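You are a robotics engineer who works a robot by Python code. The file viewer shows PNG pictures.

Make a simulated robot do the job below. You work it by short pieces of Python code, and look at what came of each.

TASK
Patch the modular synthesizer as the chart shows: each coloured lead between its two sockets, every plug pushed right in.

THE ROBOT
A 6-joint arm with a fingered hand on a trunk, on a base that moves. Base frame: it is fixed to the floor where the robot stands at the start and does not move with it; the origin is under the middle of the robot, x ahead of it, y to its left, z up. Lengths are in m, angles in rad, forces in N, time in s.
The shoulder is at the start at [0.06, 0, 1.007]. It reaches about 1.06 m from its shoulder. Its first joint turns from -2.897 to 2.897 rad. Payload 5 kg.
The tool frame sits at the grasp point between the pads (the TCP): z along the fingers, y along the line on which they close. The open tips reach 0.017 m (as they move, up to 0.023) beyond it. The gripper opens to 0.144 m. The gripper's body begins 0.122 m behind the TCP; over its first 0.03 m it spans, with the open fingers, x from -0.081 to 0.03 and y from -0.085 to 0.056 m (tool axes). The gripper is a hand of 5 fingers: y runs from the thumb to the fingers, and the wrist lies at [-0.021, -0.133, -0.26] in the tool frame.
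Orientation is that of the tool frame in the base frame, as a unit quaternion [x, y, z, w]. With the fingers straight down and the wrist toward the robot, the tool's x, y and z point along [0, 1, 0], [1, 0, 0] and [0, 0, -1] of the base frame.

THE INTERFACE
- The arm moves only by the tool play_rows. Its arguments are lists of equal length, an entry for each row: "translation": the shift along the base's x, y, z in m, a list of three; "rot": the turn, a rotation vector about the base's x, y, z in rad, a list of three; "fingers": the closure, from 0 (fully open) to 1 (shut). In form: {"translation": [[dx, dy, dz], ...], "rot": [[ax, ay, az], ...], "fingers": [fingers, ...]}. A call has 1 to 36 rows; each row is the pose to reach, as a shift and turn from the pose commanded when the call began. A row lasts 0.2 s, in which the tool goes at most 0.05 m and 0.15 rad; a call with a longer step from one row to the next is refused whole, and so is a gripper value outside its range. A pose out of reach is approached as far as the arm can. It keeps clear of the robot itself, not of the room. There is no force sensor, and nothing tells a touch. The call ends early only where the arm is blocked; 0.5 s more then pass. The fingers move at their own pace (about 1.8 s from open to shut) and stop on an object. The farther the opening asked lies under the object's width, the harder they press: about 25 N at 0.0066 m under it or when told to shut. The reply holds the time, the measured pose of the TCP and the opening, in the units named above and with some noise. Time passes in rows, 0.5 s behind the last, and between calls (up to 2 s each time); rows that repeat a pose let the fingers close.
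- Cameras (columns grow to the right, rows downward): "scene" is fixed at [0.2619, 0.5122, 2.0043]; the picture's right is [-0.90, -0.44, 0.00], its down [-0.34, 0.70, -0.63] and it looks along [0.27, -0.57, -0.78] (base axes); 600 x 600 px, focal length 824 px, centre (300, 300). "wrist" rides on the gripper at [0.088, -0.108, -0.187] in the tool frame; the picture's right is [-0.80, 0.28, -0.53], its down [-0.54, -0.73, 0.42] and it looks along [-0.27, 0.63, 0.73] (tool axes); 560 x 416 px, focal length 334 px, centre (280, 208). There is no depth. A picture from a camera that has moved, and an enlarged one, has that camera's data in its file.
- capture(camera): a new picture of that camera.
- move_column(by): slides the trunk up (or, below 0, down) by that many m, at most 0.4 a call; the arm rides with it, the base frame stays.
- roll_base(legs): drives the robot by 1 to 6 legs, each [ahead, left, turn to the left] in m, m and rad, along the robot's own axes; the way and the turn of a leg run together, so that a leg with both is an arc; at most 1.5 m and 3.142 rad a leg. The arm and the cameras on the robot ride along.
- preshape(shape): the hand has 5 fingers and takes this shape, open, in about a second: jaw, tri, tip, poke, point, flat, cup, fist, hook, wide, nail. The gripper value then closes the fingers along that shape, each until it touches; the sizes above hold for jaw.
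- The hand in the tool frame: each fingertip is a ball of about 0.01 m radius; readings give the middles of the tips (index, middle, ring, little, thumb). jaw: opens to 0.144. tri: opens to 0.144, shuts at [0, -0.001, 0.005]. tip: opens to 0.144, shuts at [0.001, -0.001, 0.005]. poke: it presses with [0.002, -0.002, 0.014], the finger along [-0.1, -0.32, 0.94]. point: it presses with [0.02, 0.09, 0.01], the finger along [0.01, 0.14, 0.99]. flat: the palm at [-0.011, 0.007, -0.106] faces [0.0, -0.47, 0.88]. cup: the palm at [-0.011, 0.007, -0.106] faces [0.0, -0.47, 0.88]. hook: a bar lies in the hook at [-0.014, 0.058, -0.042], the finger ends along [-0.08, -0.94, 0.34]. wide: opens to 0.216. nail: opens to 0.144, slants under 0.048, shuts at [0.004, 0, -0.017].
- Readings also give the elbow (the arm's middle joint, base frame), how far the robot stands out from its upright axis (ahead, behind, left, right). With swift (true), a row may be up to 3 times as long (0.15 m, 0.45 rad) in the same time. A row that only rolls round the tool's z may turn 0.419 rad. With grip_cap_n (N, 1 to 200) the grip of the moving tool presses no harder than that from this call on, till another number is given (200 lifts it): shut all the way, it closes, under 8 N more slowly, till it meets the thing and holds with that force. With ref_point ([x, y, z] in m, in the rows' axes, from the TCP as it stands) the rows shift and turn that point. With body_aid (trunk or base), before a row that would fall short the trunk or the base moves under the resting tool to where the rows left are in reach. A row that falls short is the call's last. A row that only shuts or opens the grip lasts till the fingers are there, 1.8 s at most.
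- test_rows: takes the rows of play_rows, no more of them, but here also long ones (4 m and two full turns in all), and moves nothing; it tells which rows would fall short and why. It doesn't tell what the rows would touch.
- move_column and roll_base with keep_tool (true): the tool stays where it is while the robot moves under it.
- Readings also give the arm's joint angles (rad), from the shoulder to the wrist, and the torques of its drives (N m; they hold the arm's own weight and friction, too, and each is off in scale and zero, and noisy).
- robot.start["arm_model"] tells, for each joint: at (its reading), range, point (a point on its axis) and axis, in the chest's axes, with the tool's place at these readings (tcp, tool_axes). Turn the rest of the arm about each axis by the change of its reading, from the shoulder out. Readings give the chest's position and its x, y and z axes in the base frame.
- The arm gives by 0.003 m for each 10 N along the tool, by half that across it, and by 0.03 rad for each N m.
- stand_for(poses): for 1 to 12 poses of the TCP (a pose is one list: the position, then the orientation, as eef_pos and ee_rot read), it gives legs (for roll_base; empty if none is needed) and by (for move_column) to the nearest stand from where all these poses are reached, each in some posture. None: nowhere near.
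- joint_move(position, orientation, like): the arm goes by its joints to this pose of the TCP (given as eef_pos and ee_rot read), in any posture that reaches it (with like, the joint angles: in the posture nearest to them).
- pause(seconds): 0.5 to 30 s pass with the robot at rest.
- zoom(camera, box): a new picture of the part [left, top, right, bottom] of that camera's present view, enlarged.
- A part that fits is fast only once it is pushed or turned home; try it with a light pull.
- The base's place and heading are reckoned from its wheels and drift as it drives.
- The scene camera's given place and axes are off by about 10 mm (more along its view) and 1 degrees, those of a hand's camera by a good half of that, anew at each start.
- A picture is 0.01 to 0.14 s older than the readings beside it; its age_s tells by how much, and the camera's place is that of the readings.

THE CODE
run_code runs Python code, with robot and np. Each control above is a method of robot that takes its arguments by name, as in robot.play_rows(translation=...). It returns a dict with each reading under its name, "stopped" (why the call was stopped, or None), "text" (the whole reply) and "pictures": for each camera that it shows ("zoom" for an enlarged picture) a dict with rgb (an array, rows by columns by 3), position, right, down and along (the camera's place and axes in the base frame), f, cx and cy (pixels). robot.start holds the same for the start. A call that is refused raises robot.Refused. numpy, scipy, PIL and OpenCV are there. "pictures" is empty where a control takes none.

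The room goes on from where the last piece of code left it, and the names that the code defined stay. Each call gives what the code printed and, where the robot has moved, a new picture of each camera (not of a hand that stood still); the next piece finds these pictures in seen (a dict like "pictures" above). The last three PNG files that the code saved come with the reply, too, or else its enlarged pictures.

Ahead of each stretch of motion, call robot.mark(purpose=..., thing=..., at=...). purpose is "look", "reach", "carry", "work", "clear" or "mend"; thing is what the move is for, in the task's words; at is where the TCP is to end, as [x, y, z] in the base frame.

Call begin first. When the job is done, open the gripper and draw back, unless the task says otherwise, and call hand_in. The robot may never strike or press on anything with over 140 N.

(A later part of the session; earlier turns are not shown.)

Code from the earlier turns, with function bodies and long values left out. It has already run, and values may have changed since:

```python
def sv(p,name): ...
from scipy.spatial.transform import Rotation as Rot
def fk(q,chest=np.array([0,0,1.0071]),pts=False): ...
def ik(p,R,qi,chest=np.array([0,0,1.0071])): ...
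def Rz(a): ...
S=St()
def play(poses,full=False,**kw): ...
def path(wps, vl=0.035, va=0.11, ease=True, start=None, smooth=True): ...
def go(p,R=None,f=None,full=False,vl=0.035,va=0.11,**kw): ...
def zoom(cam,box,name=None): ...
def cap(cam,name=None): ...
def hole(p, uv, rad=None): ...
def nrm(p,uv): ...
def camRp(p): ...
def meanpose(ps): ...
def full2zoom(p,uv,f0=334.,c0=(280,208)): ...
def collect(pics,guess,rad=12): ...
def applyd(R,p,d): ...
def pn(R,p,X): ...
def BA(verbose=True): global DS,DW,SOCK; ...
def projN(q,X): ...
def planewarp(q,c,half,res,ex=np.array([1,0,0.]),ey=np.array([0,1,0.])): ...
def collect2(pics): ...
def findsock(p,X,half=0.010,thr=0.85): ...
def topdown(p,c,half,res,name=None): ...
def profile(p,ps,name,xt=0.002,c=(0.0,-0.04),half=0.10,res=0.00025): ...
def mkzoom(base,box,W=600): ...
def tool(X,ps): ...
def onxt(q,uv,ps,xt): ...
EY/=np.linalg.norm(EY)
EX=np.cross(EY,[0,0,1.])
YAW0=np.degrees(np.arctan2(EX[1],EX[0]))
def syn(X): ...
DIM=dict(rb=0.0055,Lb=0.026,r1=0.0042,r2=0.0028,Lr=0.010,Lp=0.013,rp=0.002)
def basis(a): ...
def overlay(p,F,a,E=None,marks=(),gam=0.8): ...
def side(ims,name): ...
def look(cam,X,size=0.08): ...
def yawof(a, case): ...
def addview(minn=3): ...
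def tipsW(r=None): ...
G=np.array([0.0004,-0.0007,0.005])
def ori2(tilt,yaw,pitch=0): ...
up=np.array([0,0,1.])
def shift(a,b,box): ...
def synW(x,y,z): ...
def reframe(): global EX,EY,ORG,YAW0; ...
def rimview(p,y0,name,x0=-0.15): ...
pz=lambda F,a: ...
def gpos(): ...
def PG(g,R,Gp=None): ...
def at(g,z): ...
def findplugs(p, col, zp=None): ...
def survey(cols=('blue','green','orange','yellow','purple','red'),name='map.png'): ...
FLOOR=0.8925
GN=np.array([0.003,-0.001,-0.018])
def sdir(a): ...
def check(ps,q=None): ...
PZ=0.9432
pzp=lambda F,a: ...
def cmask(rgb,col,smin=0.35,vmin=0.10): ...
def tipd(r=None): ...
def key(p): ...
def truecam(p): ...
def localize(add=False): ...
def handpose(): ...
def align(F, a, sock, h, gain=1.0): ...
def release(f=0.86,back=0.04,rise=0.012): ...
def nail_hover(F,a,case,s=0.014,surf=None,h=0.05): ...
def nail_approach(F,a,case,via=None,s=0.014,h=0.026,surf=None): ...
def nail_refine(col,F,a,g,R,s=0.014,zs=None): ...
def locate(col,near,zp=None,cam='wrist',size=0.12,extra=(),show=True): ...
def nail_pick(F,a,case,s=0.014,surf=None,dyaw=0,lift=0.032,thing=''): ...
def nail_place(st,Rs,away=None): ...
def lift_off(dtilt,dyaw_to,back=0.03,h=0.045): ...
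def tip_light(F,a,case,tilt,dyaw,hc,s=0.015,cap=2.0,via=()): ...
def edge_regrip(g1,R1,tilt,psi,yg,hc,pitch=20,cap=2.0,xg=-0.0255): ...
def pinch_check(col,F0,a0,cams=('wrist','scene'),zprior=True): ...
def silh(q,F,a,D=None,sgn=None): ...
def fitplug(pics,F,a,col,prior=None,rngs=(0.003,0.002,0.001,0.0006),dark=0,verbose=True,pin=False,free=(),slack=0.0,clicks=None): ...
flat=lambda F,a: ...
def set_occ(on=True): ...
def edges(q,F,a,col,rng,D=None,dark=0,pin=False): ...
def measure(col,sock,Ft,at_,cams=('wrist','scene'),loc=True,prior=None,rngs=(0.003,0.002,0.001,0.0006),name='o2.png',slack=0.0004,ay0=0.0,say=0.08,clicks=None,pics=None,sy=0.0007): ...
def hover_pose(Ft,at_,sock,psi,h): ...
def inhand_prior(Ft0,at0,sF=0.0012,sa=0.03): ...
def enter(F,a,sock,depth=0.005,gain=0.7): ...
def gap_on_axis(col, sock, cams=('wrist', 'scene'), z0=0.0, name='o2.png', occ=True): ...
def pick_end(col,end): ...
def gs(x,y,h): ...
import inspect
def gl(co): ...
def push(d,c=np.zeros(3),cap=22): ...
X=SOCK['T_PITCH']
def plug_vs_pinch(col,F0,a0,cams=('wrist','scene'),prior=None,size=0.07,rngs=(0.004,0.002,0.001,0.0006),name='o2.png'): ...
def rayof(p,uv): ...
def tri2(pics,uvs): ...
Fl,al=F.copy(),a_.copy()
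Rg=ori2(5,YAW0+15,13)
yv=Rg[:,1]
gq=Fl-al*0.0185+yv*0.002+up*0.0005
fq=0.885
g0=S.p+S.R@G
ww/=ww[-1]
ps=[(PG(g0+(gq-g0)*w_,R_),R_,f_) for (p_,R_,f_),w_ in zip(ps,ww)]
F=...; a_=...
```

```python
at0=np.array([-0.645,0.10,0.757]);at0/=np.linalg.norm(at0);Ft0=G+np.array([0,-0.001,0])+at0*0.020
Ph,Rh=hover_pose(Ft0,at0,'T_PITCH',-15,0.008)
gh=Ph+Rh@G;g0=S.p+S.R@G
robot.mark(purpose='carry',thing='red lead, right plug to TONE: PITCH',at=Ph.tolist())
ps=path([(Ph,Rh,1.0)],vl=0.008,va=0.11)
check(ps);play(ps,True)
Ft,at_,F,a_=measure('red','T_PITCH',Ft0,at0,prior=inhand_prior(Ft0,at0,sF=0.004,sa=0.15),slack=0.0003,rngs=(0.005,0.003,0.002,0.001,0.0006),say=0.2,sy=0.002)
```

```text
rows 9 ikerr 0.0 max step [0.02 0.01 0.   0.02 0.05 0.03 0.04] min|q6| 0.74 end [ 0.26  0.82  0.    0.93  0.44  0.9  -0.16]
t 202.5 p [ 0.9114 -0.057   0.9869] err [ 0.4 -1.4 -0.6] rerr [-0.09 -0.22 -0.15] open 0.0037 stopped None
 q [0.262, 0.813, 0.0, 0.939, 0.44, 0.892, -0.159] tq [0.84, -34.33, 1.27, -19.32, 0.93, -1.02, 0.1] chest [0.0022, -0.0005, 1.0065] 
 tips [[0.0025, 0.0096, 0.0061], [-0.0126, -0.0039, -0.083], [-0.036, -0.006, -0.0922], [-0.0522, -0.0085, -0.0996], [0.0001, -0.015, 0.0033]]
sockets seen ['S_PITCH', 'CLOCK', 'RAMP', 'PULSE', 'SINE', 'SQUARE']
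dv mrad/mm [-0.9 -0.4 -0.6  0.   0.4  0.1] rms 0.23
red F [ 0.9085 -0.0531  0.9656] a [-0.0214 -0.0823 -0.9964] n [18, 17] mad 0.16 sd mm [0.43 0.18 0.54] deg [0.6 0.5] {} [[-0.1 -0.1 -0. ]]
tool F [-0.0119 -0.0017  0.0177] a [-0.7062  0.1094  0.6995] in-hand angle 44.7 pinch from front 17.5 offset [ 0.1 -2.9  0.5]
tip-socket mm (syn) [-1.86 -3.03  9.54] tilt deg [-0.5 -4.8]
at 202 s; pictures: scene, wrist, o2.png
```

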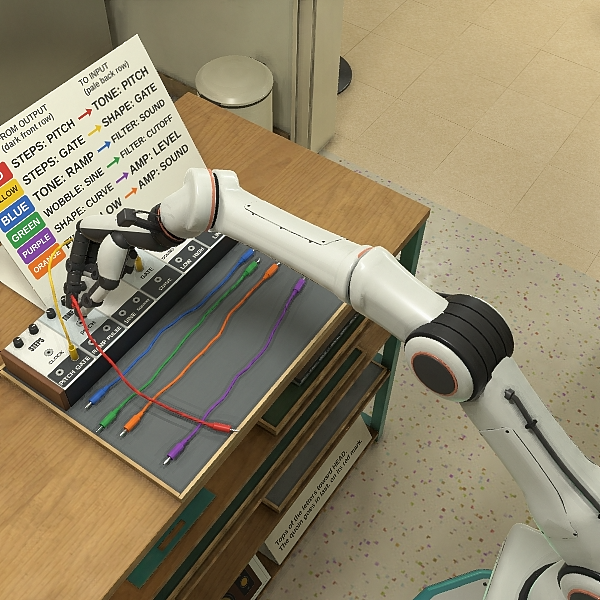

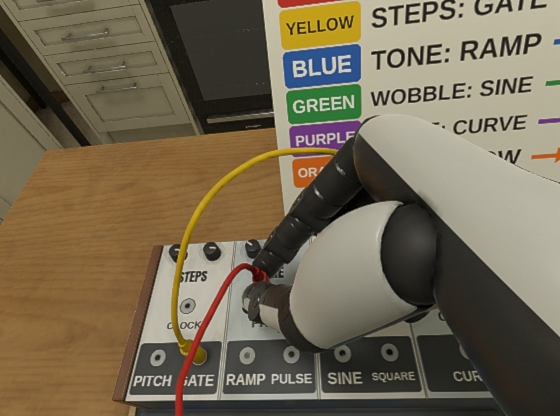

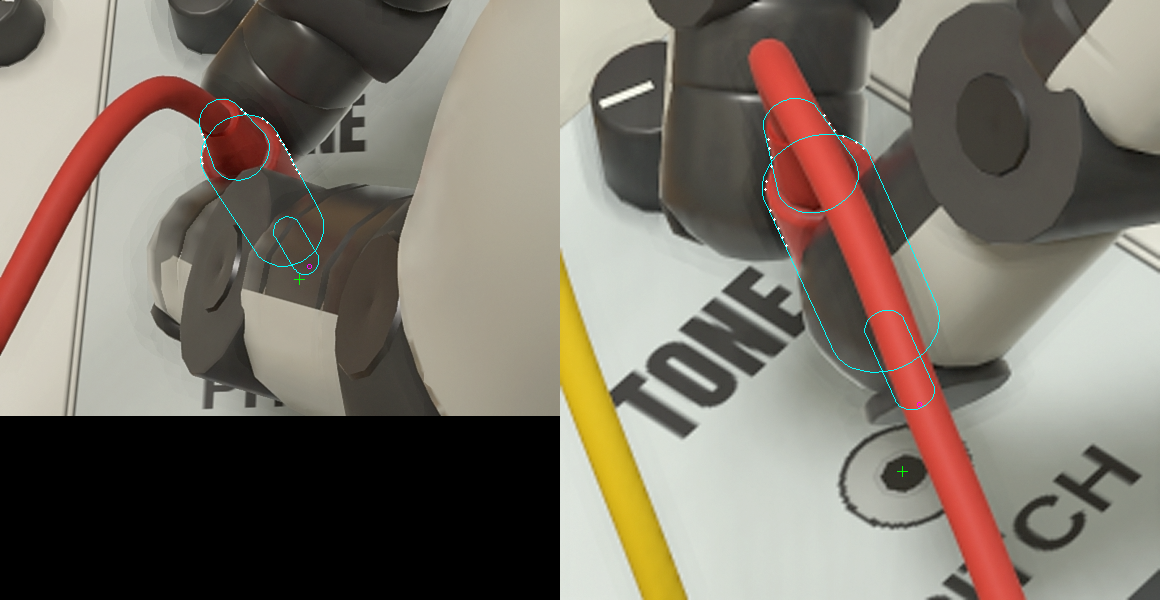

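```python
def align2(F,a,sock,h,dyaw=0,gain=1.0):
    ax=np.cross(a,-up);dR=Rz(dyaw)@Rot.from_rotvec(gain*ax/np.linalg.norm(ax)*np.arcsin(np.linalg.norm(ax))).as_matrix()
    Pn,Rn=handpose();tip=F+a*DIM['Lp']
    Pnew=SOCK[sock]+up*h+dR@(Pn-tip)
    return S.p+(Pnew-Pn),dR@S.R
P_,R_=align2(F,a_,'T_PITCH',0.004,15)
ps=path([(P_+up*0.002,R_,1.0)],vl=0.004,va=0.11)+[(P_,R_,1.0)];check(ps);play(ps,True)
Ft,at_,F,a_=measure('red','T_PITCH',Ft,at_,prior=inhand_prior(Ft,at_,sF=0.002,sa=0.08),slack=0.0003,say=0.3,sy=0.003)
```

```text
rows 6 ikerr 0.0008 max step [0.02 0.13 0.   0.23 0.05 0.14 0.08] min|q6| 0.89 end [ 0.32  1.26  0.    0.21  0.37  1.44 -0.38]
t 204.6 p [ 0.9142 -0.0559  0.9792] err [ 0.4 -0.9 -2.4] rerr [-0.35  0.12 -0.05] open 0.0037 stopped None
 q [0.319, 1.225, 0.0, 0.26, 0.374, 1.414, -0.391] tq [1.11, -38.16, 1.59, -17.64, 1.54, -0.35, 0.01] chest [0.0013, 0.0003, 1.0077] 
 tips [[0.0025, 0.0096, 0.0061], [-0.0126, -0.0039, -0.083], [-0.036, -0.006, -0.0922], [-0.0522, -0.0085, -0.0996], [0.0001, -0.015, 0.0033]]
sockets seen ['S_PITCH', 'CLOCK', 'RAMP', 'SINE', 'SQUARE']
dv mrad/mm [ 0.  -0.2  0.2 -0.1  0.1  0.6] rms 0.27
red F [ 0.9111 -0.051   0.9595] a [ 0.0005 -0.0072 -1.    ] n [19, 34] mad 0.26 sd mm [0.26 0.18 0.46] deg [0.4 0.2] {} [[ 0.1 -0.1  0.1]]
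tool F [-0.0108 -0.0017  0.0168] a [-0.7065  0.1154  0.6982] in-hand angle 44.7 pinch from front 16.0 offset [ 0.1 -2.9  0.6]
tip-socket mm (syn) [0.59 0.56 3.4 ] tilt deg [ 0.1 -0.4]
at 205 s; pictures: scene, wrist, o2.png
```

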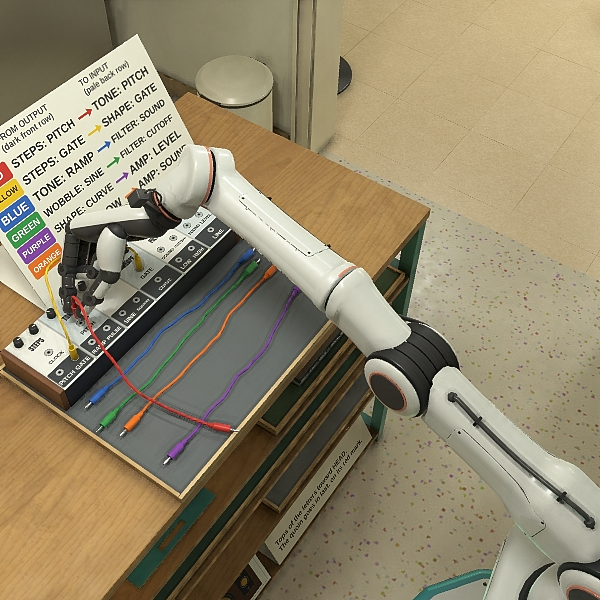

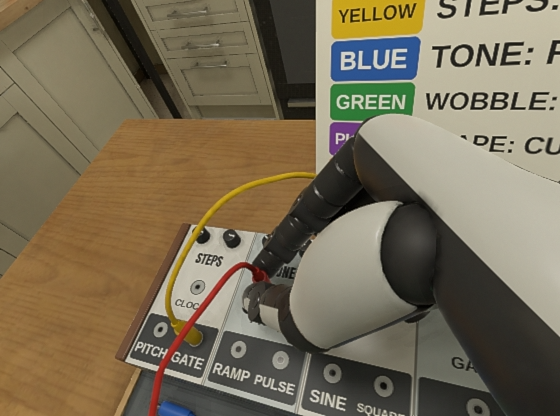

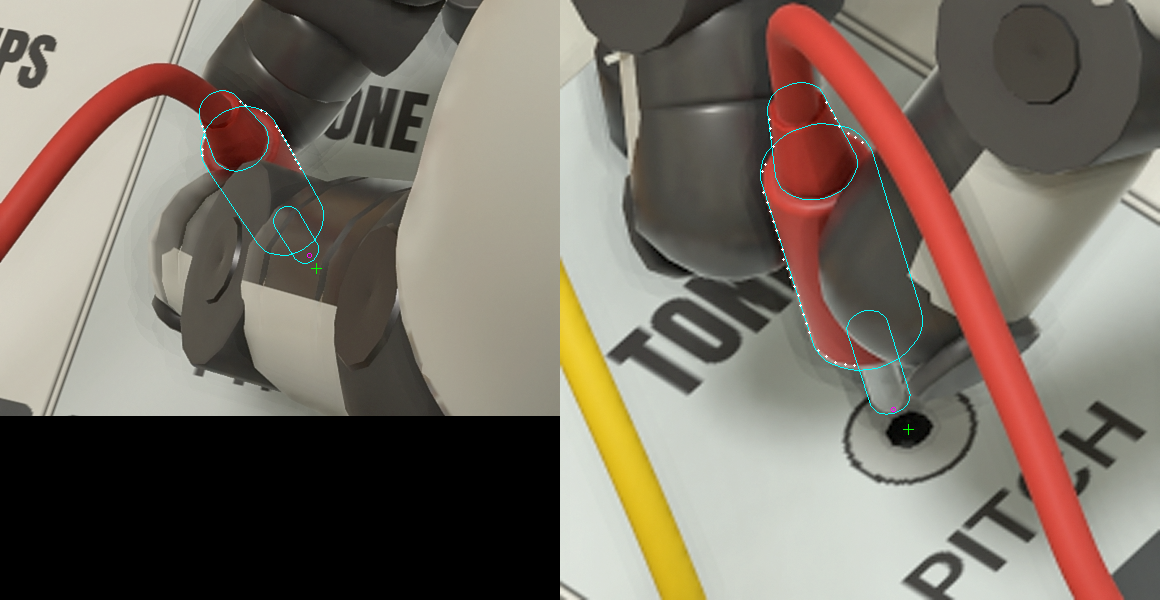

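```python
c=-EX*0.0007-EY*0.0005
p0=S.p.copy()
robot.mark(purpose='work',thing='red plug into TONE: PITCH',at=(p0-up*0.02).tolist())
play([(p0+c-up*d,S.R,1.0) for d in (0.001,0.003,0.006,0.009)],True)
Ft,at_,F,a_=measure('red','T_PITCH',Ft,at_,prior=inhand_prior(Ft,at_,sF=0.002,sa=0.08),slack=0.0003,say=0.3,sy=0.003)
```

```text
t 205.7 p [ 0.9146 -0.0555  0.9725] err [ 1.5 -0.1 -0.1] rerr [-0.36 -0.02 -0.12] open 0.0037 stopped None
 q [0.321, 1.168, 0.0, 0.384, 0.415, 1.351, -0.422] tq [1.24, -35.99, 1.48, -17.28, 1.18, -0.24, 0.01] chest [0.0012, 0.0003, 1.0077] 
 tips [[0.0025, 0.0096, 0.0061], [-0.0126, -0.0039, -0.083], [-0.036, -0.006, -0.0922], [-0.0522, -0.0085, -0.0996], [0.0001, -0.015, 0.0033]]
sockets seen ['S_PITCH', 'CLOCK', 'RAMP', 'SINE', 'SQUARE']
dv mrad/mm [-0.7 -0.2  0.5 -0.2  0.4  0. ] rms 0.24
red F [ 0.9102 -0.0512  0.952 ] a [-0.0147 -0.0135 -0.9998] n [18, 32] mad 0.16 sd mm [0.27 0.18 0.45] deg [0.4 0.2] {} [[ 0.1 -0.   0. ]]
tool F [-0.012  -0.0022  0.017 ] a [-0.7137  0.0995  0.6934] in-hand angle 44.2 pinch from front 17.1 offset [-0.3 -3.2  0.2]
tip-socket mm (syn) [-0.56  0.07 -4.07] tilt deg [-0.7 -0.9]
at 206 s; pictures: scene, wrist, o2.png
```

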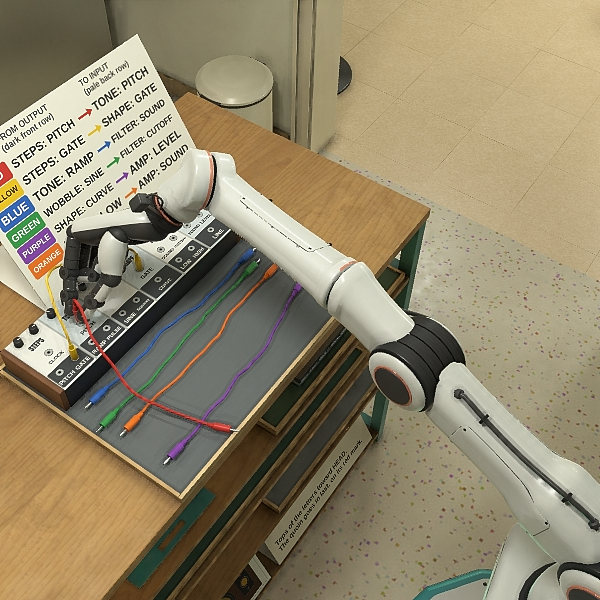

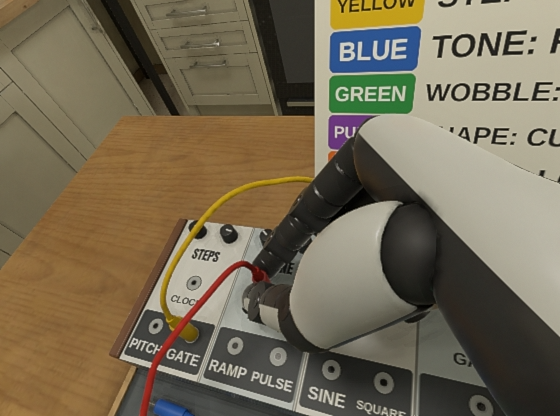

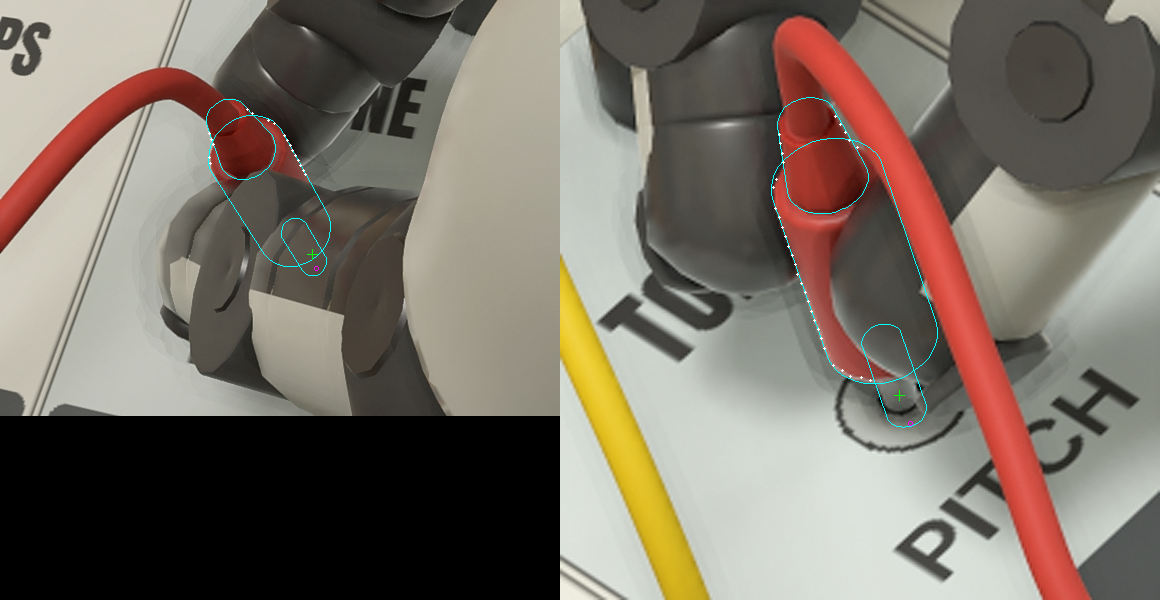

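```python
def push_turn(sock,ds,dyaws,c=np.zeros(3),cap=18):
    Pn,Rn=handpose();e=S.p-Pn;X=SOCK[sock];R0_=S.R.copy();ps=[]
    for i,(d,y) in enumerate(zip(ds,dyaws)):
        ps.append((X+Rz(y)@(Pn-X)+e-up*d+c*(i+1)/len(ds),Rz(y)@R0_,1.0))
    return play(ps,True,grip_cap_n=cap)
push_turn('T_PITCH',[0.002,0.004,0.0055,0.008,0.011,0.0135,0.0145],[-2,-6,-10,-12,-12,-12,-12],c=-EY*0.0003)
print(tipd())
Ft2,at2,F,a_=measure('red','T_PITCH',Ft-at_*0.001,at_,prior=inhand_prior(Ft,at_,sF=0.004,sa=0.08),slack=0.0003,say=0.3,sy=0.003)
```

```text
t 207.6 p [ 0.9129 -0.0561  0.9622] err [0.7 0.3 4.1] rerr [-0.54 -0.02  0.13] open 0.0031 stopped None
 q [0.293, 0.883, 0.0, 0.918, 0.59, 0.935, -0.319] tq [2.0, -27.53, 1.4, -12.76, -0.07, -0.83, -0.11] chest [0.0018, 0.0007, 1.0075] 
 tips [[0.0051, 0.0098, 0.0068], [-0.0118, -0.0031, -0.0833], [-0.0363, -0.0058, -0.0935], [-0.0522, -0.0085, -0.0996], [0.0021, -0.0139, 0.0036]]
0.0241024894979751
sockets seen ['S_PITCH', 'CLOCK', 'RAMP', 'SQUARE']
dv mrad/mm [-0.6 -0.8 -0.9 -0.3  0.2  0.8] rms 0.24
red F [ 0.9102 -0.0513  0.9425] a [-0.0232 -0.0149 -0.9996] n [18, 13] mad 0.14 sd mm [0.4  0.21 0.53] deg [0.6 0.5] {} [[-0. -0. -0.]]
tool F [-0.0115 -0.0021  0.0158] a [-0.7166  0.0925  0.6913] in-hand angle 44.0 pinch from front 15.8 offset [-0.5 -2.8 -0.2]
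tip-socket mm (syn) [ -0.56  -0.1  -13.57] tilt deg [-1.2 -1. ]
at 208 s; pictures: scene, wrist, o2.png
```

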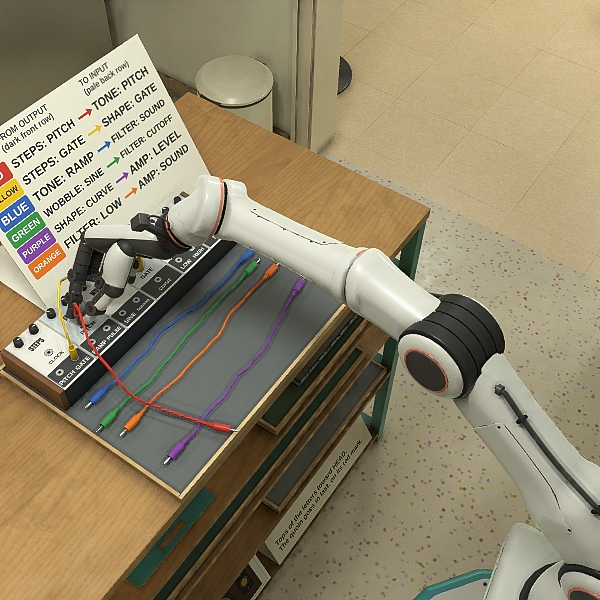

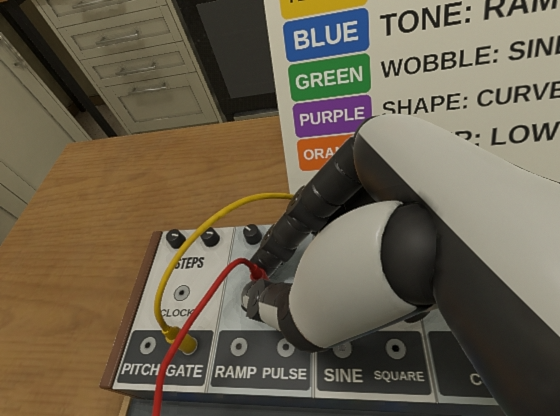

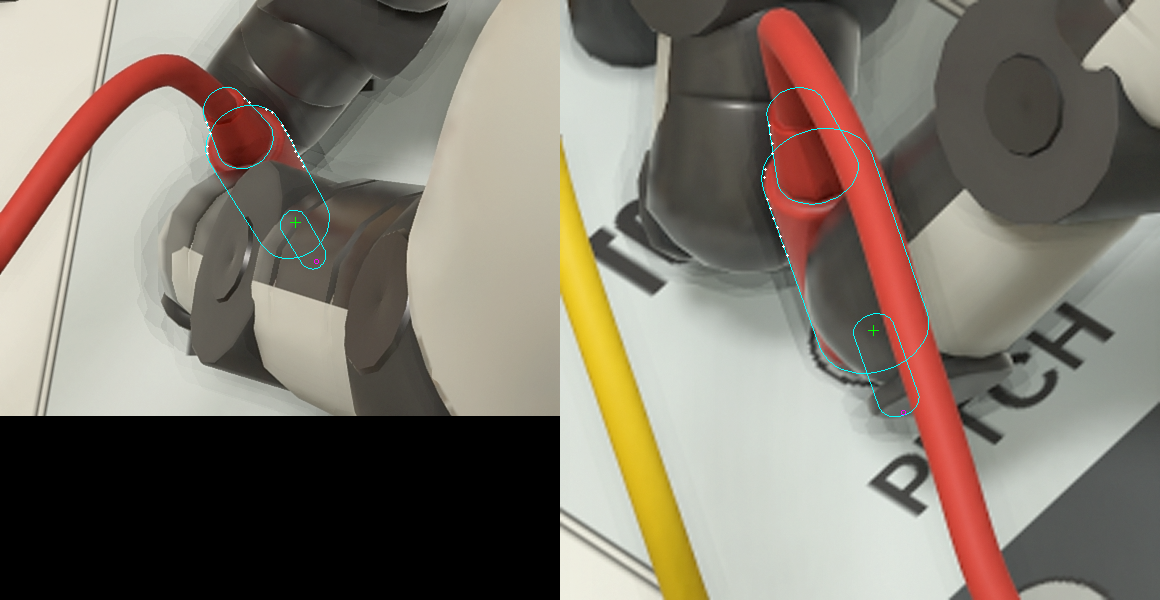

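```python
g1=gap_on_axis('red','T_PITCH',z0=0.0,name='o.png')
p0=S.p.copy()
play([(p0+up*d,S.R,1.0) for d in (0.003,0.0055,0.0065)],True)
g2=gap_on_axis('red','T_PITCH',z0=0.0)
```

```text
sockets seen ['S_PITCH', 'CLOCK', 'RAMP', 'SQUARE']
dv mrad/mm [-0.6 -0.7 -0.9 -0.3  0.2  0.8] rms 0.23
red T_PITCH gap mm 0.38 tilt [-0.6 -1.2] n [18, 13]
t 208.5 p [ 0.9127 -0.0567  0.964 ] err [ 0.5 -0.3 -0.6] rerr [-0.43  0.18  0.23] open 0.003 stopped None
 q [0.293, 0.883, 0.0, 0.913, 0.581, 0.946, -0.314] tq [1.45, -35.38, 1.43, -18.25, 1.26, -0.38, 0.27] chest [0.0025, -0.0002, 1.0067] 
 tips [[0.0039, 0.0108, 0.0073], [-0.0118, -0.0031, -0.0833], [-0.0363, -0.0058, -0.0935], [-0.0522, -0.0085, -0.0996], [0.0004, -0.0139, 0.0043]]
sockets seen ['S_PITCH', 'CLOCK', 'RAMP', 'SQUARE']
dv mrad/mm [-0.4 -1.7 -0.7 -0.9 -0.3  0.1] rms 0.35
red T_PITCH gap mm 0.2 tilt [ 0.2 -1.2] n [17, 16]
at 209 s; pictures: scene, wrist, o.png, o2.png
```

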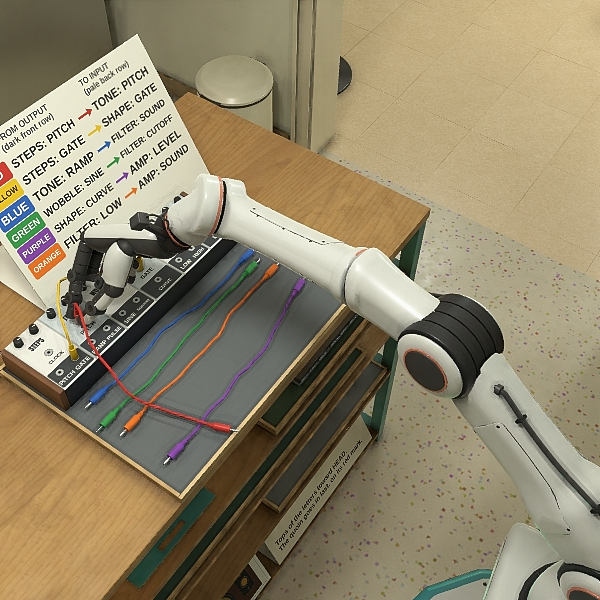

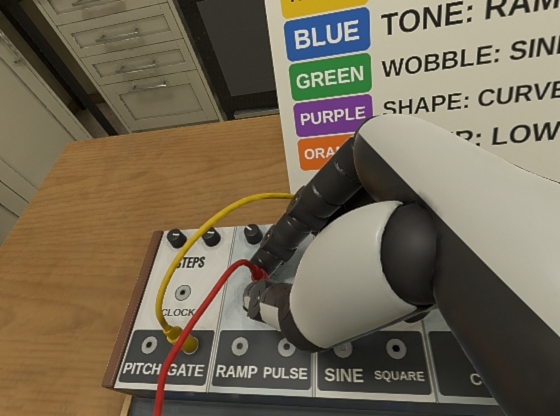

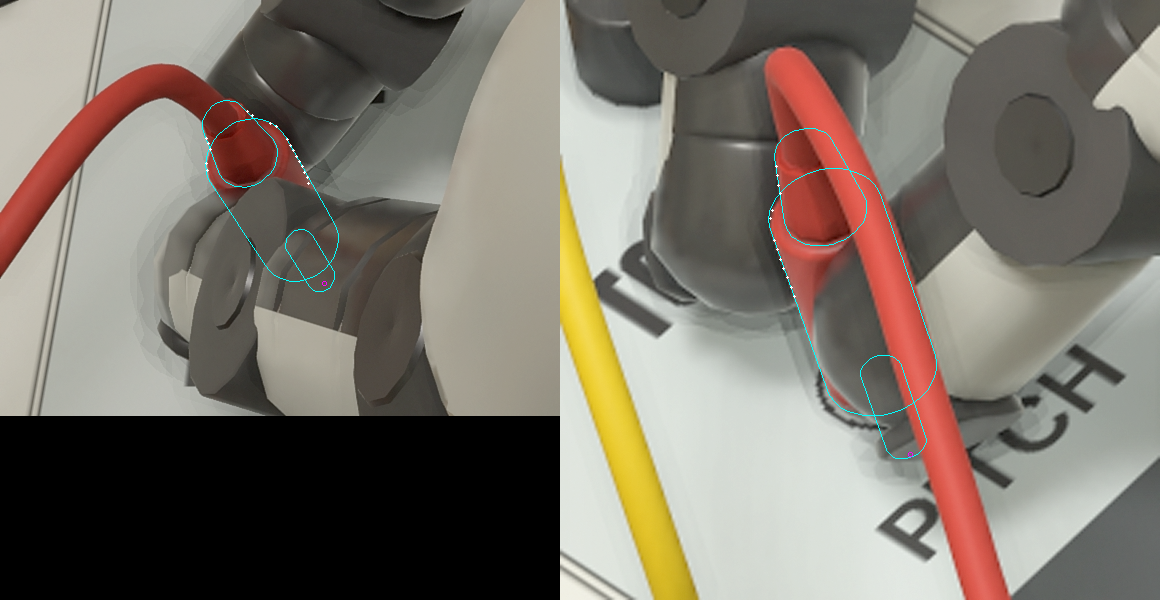

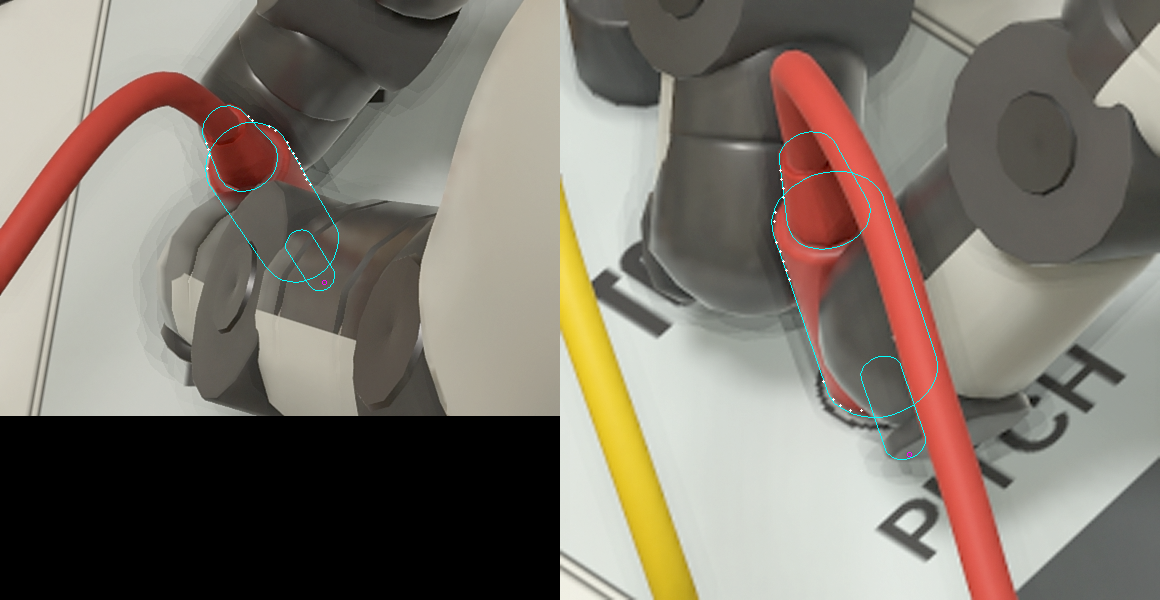

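```python
PL=survey(cols=('blue','green','orange','purple','red'))
z=look('scene',gs(-0.23,-0.10,0),0.16);sv(z,'a.png')
```

```text
blue centre [ -63.5 -386.4] dir -91.7 n 52
blue centre [-51.  -16.6] dir 88.0 n 55
green centre [-295.2   35.9] dir 90.4 n 16
green centre [-92.6   3.8] dir 91.2 n 47
green centre [ -86.5 -366.1] dir -89.1 n 53
orange centre [-291.7  -90.9] dir 122.4 n 8
orange centre [-126.1  -12.8] dir 90.6 n 56
orange centre [-119.2 -382.7] dir -89.1 n 56
purple centre [-210.3  -14.6] dir 88.8 n 56
purple centre [-178.3 -382.4] dir -81.7 n 56
red centre [-241.8  -85.7] dir -158.7 n 55
at 209 s; pictures: map.png, a.png
```

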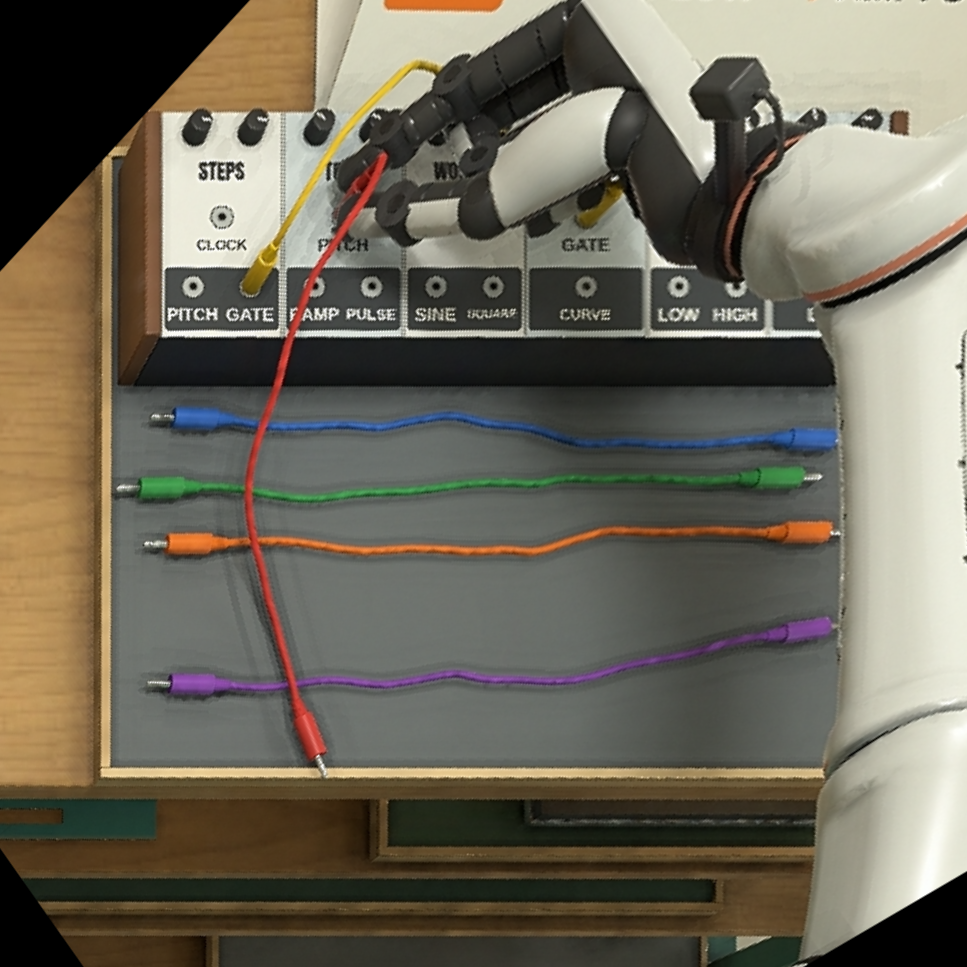

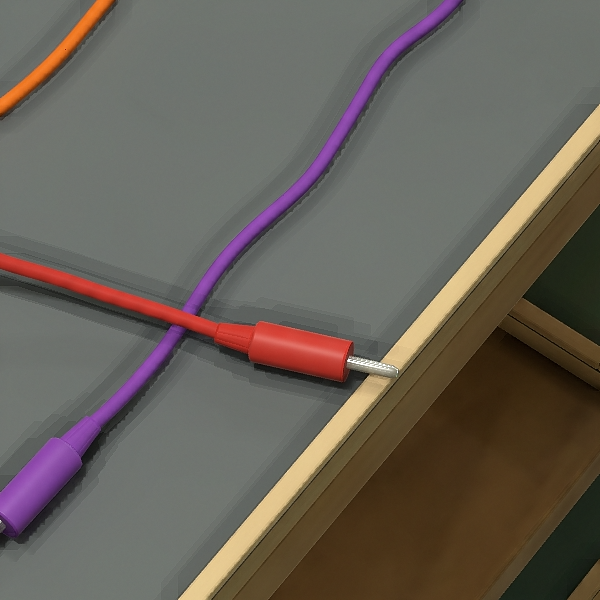

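```python
Fr,ar=PL['red'][0]
def plan_to_nail(F,a,case,dyaw,mid,Rmid,s=0.015,h=0.026):
    ah=np.array([a[0],a[1],0]);ah/=np.linalg.norm(ah)
    R=ori2(0,yawof(ah,case)+dyaw,0);g=at(F-ah*s,FLOOR+h)
    return g,R
g,R=plan_to_nail(Fr,ar,'A',-9,None,None)
print('yaw',yawof(ar,'A')-9)
ps,wp=release()
Rm=ori2(-18,YAW0-35)
wp+=[(PG(synW(-0.05,-0.125,0.075),ori2(-30,YAW0-22)),ori2(-30,YAW0-22),0.8),(PG(synW(-0.14,-0.11,0.07),Rm),Rm,0.6)]
ps+=path(wp,vl=0.025,va=0.11,start=ps[-1]);q=check(ps)
ps2=path([(PG(g+up*0.03,R,GN),R,0.85),(PG(g,R,GN),R,0.85)],vl=0.025,va=0.11,start=ps[-1]);q=check(ps2,q)
st=at(synW(0.001,-0.325,0),PZ);Rs=ori2(4,YAW0+2,0)
R1=ori2(0,YAW0-45)
ps3=path([(PG(g+up*0.02,R,GN),R,1),(PG(synW(-0.15,-0.21,0.035),R1,GN),R1,1),(PG(st+up*0.03,Rs,GN),Rs,1)],vl=0.025,va=0.11,start=ps2[-1]);q=check(ps3,q)
```

```text
yaw -86.0985654727509
rows 13 ikerr 0.0 max step [0.05 0.15 0.   0.21 0.23 0.14 0.24] min|q6| 0.59 end [ 0.07  0.18  0.    1.71 -0.53  0.69  0.84]
rows 11 ikerr 0.0 max step [0.05 0.06 0.   0.04 0.12 0.12 0.12] min|q6| 0.69 end [-0.22  0.4   0.    1.66 -1.11  1.51  1.55]
rows 17 ikerr 0.0 max step [0.06 0.09 0.   0.15 0.13 0.1  0.23] min|q6| 0.77 end [ 0.4   0.84  0.    0.82 -0.1   0.99 -0.65]
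at 209 s; pictures: none, as the robot has not moved
```

```python
ps,wp=release()
wp+=[(PG(synW(-0.05,-0.125,0.075),ori2(-30,YAW0-22)),ori2(-30,YAW0-22),0.8),(PG(synW(-0.14,-0.12,0.07),Rm),Rm,0.6)]
ps+=path(wp,vl=0.025,va=0.11,start=ps[-1])
robot.mark(purpose='clear',thing='red plug in TONE: PITCH',at=ps[-1][0].tolist())
play(ps,True)
gap_on_axis('red','T_PITCH',occ=False)
PL=survey(cols=('red',))
```

```text
t 212.6 p [ 0.7264 -0.0594  1.0174] err [-0.3  1.   0.6] rerr [-0.2   0.12  0.2 ] open 0.0564 stopped None
 q [0.084, 0.175, 0.0, 1.714, -0.511, 0.684, 0.813] tq [1.35, -21.15, 1.89, -19.06, -0.54, -2.2, 0.08] chest [0.0002, 0.0008, 1.0083] 
 tips [[0.0, 0.0382, 0.0063], [-0.0127, -0.0044, -0.0668], [-0.0353, -0.0099, -0.078], [-0.0518, -0.0123, -0.0884], [-0.0005, -0.0393, 0.004]]
sockets seen ['S_PITCH', 'CLOCK', 'RAMP', 'PULSE', 'SINE', 'SQUARE', 'F_SOUND', 'CURVE']
dv mrad/mm [ 1.   2.5 -2.6  0.6 -0.  -0.1] rms 0.14
red T_PITCH gap mm 0.49 tilt [ 0.2 -0.5] n [56, 27]
red centre [-241.8  -85.8] dir -158.7 n 56
at 213 s; pictures: scene, wrist, o2.png, map.png
```

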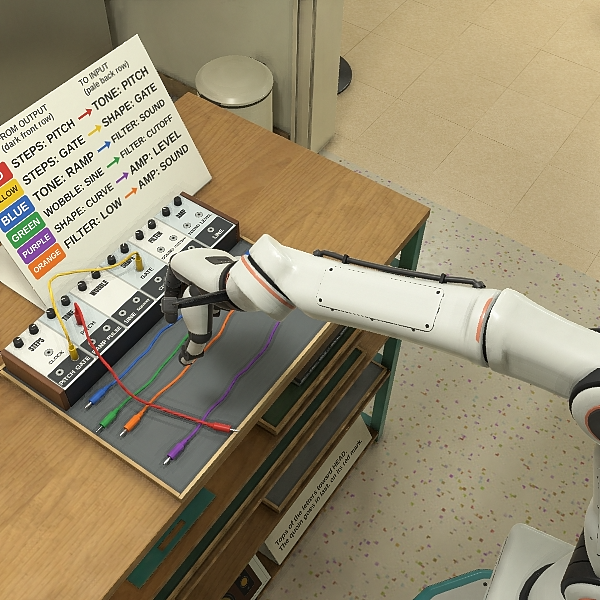

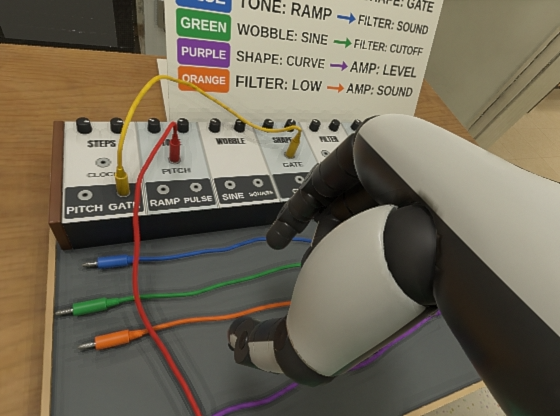

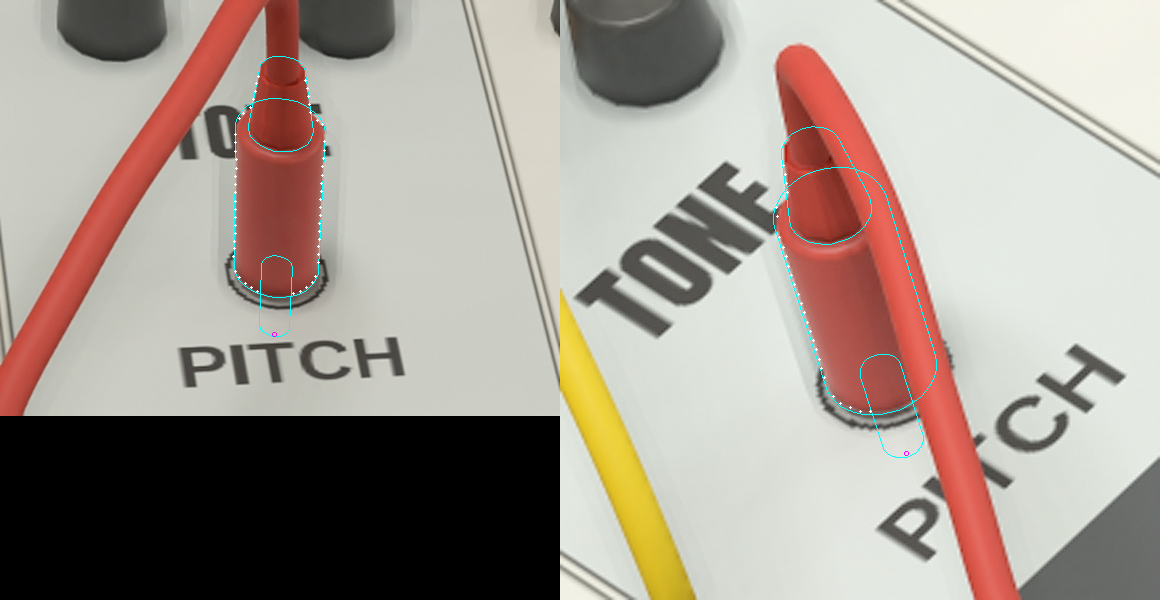

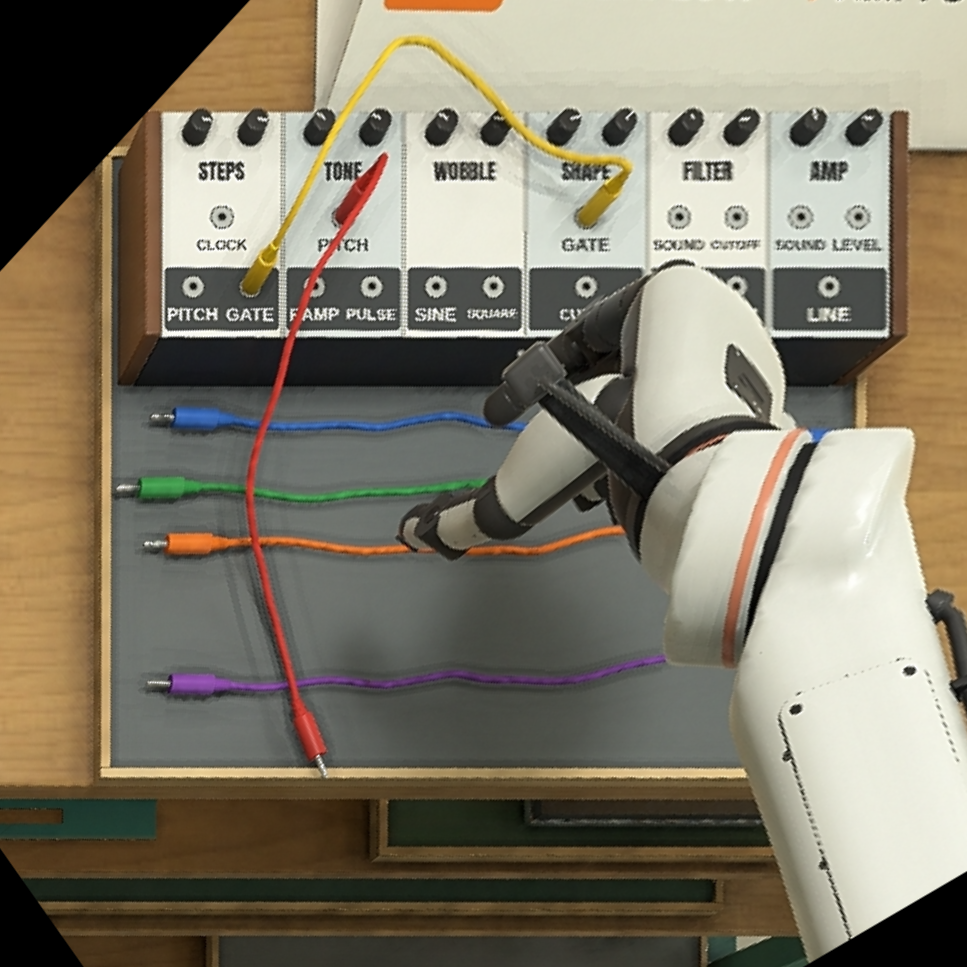

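```python
ims=[];ims2=[]
for col,sk in (('yellow','S_GATE'),('red','T_PITCH'),('yellow','H_GATE')):
    gap_on_axis(col,sk,cams=('wrist',),occ=False,name='tmp.png')
    gap_on_axis(col,sk,cams=('scene',),occ=False,name='tmp.png')
    ims.append(overlay(look('wrist',SOCK[sk]+up*0.002,0.022),None,None,None,[SOCK[sk]],gam=0.7).crop((80,0,480,416)))
    ims2.append(overlay(look('scene',SOCK[sk]+up*0.002,0.024),None,None,None,[SOCK[sk]],gam=0.7).resize((400,400)))
side(ims,'a.png');side(ims2,'b.png')
print({k:round(syn(v)[2]*1000,2) for k,v in SOCK.items()})
```

```text
sockets seen ['S_PITCH', 'CLOCK', 'RAMP', 'PULSE', 'SINE', 'SQUARE', 'F_SOUND', 'CURVE']
dv mrad/mm [ 1.   2.5 -2.6  0.6 -0.  -0.1] rms 0.15
yellow S_GATE gap mm -0.16 tilt [-0. -0.] n [54]
yellow S_GATE gap mm -0.35 tilt [ 0.2 -0.4] n [54]
sockets seen ['S_PITCH', 'CLOCK', 'RAMP', 'PULSE', 'SINE', 'SQUARE', 'F_SOUND', 'CURVE']
dv mrad/mm [ 1.   2.5 -2.6  0.6 -0.  -0.1] rms 0.15
red T_PITCH gap mm 0.44 tilt [ 0.3 -0.4] n [56]
red T_PITCH gap mm 0.32 tilt [-0.3 -0.2] n [27]
sockets seen ['S_PITCH', 'CLOCK', 'RAMP', 'PULSE', 'SINE', 'SQUARE', 'F_SOUND', 'CURVE']
dv mrad/mm [ 1.   2.5 -2.6  0.6 -0.  -0.1] rms 0.15
yellow H_GATE gap mm -0.44 tilt [1.2 0.2] n [56]
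yellow H_GATE gap mm -0.31 tilt [1.5 0.2] n [56]
{'S_PITCH': np.float64(0.0), 'S_GATE': np.float64(-0.03), 'CLOCK': np.float64(-0.04), 'RAMP': np.float64(-0.06), 'PULSE': np.float64(-0.06), 'T_PITCH': np.float64(-0.03), 'SINE': np.float64(-0.04), 'SQUARE': np.float64(-0.03), 'H_GATE': np.float64(-0.02), 'LINE': np.float64(-0.04), 'LEVEL': np.float64(-0.06), 'A_SOUND': np.float64(-0.05), 'CUTOFF': np.float64(-0.03), 'F_SOUND': np.float64(-0.02), 'HIGH': np.float64(-0.04), 'LOW': np.float64(-0.03), 'CURVE': np.float64(-0.02)}
at 213 s; pictures: tmp.png, a.png, b.png
```

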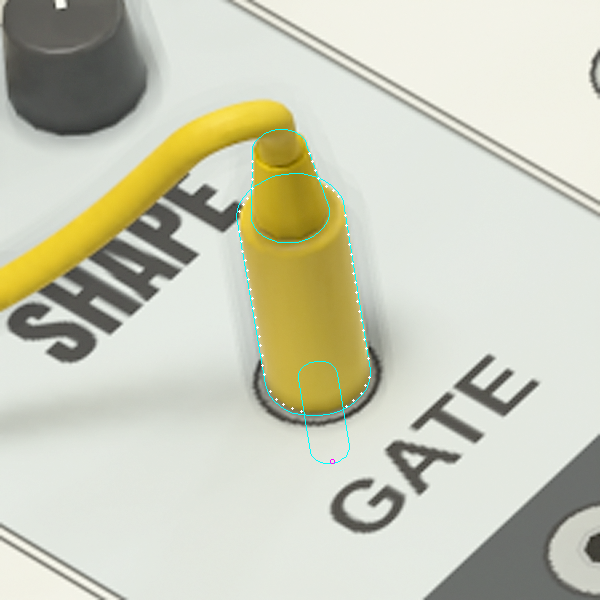

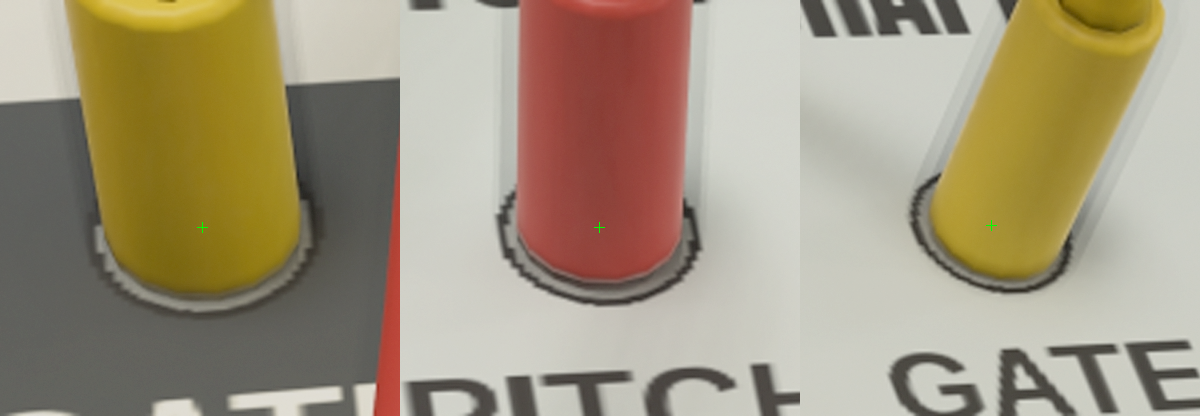

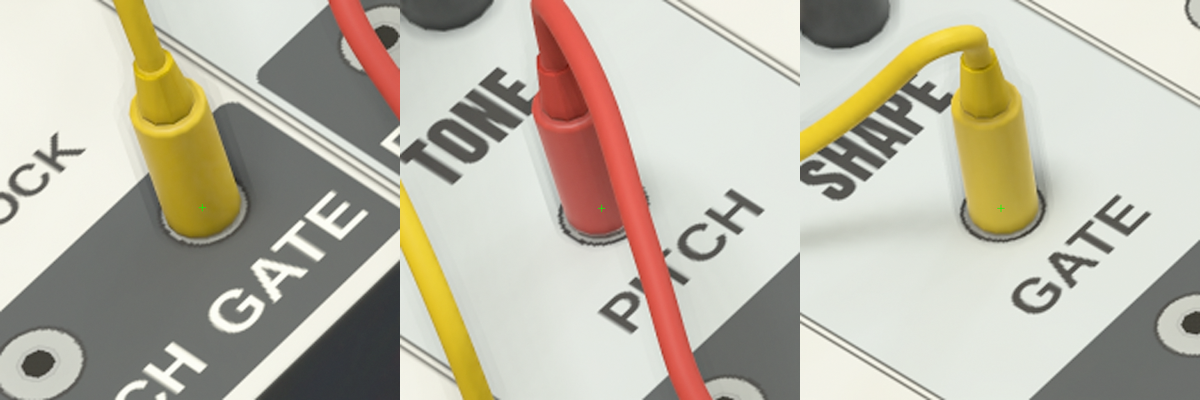

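```python
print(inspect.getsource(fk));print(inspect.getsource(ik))
qL=np.array([0.293, 0.883, 0.0, 0.918, 0.59, 0.935, -0.319])
def jac_pt(q,Xw):
    o=fk(q);P0,R0_=o[0],o[1];loc=R0_.T@(Xw-P0);J=[]
    for i in range(7):
        dq=np.zeros(7);dq[i]=1e-5;o=fk(q+dq);J.append((o[0]+o[1]@loc-Xw)/1e-5)
    return np.array(J)
print(fk(qL)[0])
for nm_,Xw in (('pinch',SOCK['T_PITCH']+up*0.016),('yellowtop',SOCK['H_GATE']+up*0.038)):
    print(nm_,(-jac_pt(qL,Xw)@np.array([0,0,10.])).round(2))
print('measured [0.55 7.85 -0.03 5.49 -1.33 -0.45 -0.38]')
```

```text
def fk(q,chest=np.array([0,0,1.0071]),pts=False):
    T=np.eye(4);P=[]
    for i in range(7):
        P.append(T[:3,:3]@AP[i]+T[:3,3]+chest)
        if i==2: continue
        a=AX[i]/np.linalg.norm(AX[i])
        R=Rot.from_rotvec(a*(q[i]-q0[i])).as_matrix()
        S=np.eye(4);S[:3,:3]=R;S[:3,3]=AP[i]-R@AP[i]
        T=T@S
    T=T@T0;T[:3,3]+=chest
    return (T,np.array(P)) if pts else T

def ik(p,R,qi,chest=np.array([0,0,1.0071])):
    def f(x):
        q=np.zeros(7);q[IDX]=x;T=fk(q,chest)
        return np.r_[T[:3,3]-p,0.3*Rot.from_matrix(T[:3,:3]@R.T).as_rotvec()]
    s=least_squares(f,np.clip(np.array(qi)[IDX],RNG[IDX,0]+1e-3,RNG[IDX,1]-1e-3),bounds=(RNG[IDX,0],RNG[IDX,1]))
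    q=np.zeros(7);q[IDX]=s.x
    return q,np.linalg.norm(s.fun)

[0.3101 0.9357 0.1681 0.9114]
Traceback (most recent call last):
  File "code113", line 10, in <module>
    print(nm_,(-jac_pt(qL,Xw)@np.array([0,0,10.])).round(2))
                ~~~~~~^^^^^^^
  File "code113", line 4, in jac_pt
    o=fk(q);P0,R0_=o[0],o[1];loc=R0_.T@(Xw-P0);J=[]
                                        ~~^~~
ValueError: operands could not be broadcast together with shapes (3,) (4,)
at 213 s; pictures: none, as the robot has not moved
```

```python
def jac_pt(q,Xw):
    M=fk(q);loc=np.linalg.inv(M)@np.r_[Xw,1];J=[]
    for i in range(7):
        dq=np.zeros(7);dq[i]=1e-5;J.append(((fk(q+dq)@loc)[:3]-Xw)/1e-5)
    return np.array(J)
for nm_,Xw in (('pinch',SOCK['T_PITCH']+up*0.016),('yellowtop',SOCK['H_GATE']+up*0.038)):
    print(nm_,(-jac_pt(qL,Xw)@np.array([0,0,10.])).round(2))
    M=fk(qL);print('  in tool',(np.linalg.inv(M)@np.r_[Xw,1])[:3].round(3))
print('measured [0.55 7.85 -0.03 5.49 -1.33 -0.45 -0.38]')
```

```text
pinch [-0.    8.29  0.    5.31 -1.91 -0.28 -0.46]
  in tool [-0.001 -0.002  0.007]
yellowtop [-0.    8.5  -0.    5.52 -0.56  0.69  0.44]
  in tool [-0.081  0.024 -0.108]
measured [0.55 7.85 -0.03 5.49 -1.33 -0.45 -0.38]
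at 213 s; pictures: none, as the robot has not moved
```

```python
Fr,ar=PL['red'][0]
g,R=plan_to_nail(Fr,ar,'A',-9,None,None)
robot.mark(purpose='reach',thing='red lead, free plug',at=PG(at(g,FLOOR+0.0105),R,GN).tolist())
r=robot.preshape(shape='nail');S.f=0.0;S.last=r
ps=path([(PG(g+up*0.035,R,GN),R,0.85),(PG(g,R,GN),R,0.85)],vl=0.025,va=0.11)
ps=[(p_,R_,min(0.85,max(f_,(i+1)*0.11))) for i,(p_,R_,f_) in enumerate(ps)]
check(ps);play(ps,True)
Fr,ar=locate('red',Fr-ar*0.013,size=0.08)
print([(syn(t_)*1000).round(1) for t_ in tipsW()])
```

```text
rows 11 ikerr 0.0 max step [0.06 0.07 0.   0.05 0.13 0.13 0.13] min|q6| 0.69 end [-0.22  0.4   0.    1.66 -1.11  1.51  1.55]
t 216.7 p [ 0.6305 -0.01    0.9005] err [-0.3  0.6  0. ] rerr [-0.11 -0.12  0.09] open 0.0239 stopped None
 q [-0.222, 0.391, 0.0, 1.67, -1.114, 1.508, 1.553] tq [1.22, -23.58, 1.37, -14.86, -1.5, -0.1, 0.13] chest [0.0002, 0.0012, 1.0083] 
 tips [[0.0043, 0.022, -0.0161], [-0.0127, -0.0044, -0.0668], [-0.0351, -0.0099, -0.0792], [-0.0524, -0.0123, -0.0883], [0.0028, -0.0236, -0.0167]]
red centre [-241.4  -85.6  -44.3] dir [-158.3   -0. ] n 43
[array([-234.2, -106.6,  -25.5]), array([-245.4,  -62.4,  -25. ])]
at 217 s; pictures: scene, wrist, o.png
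```

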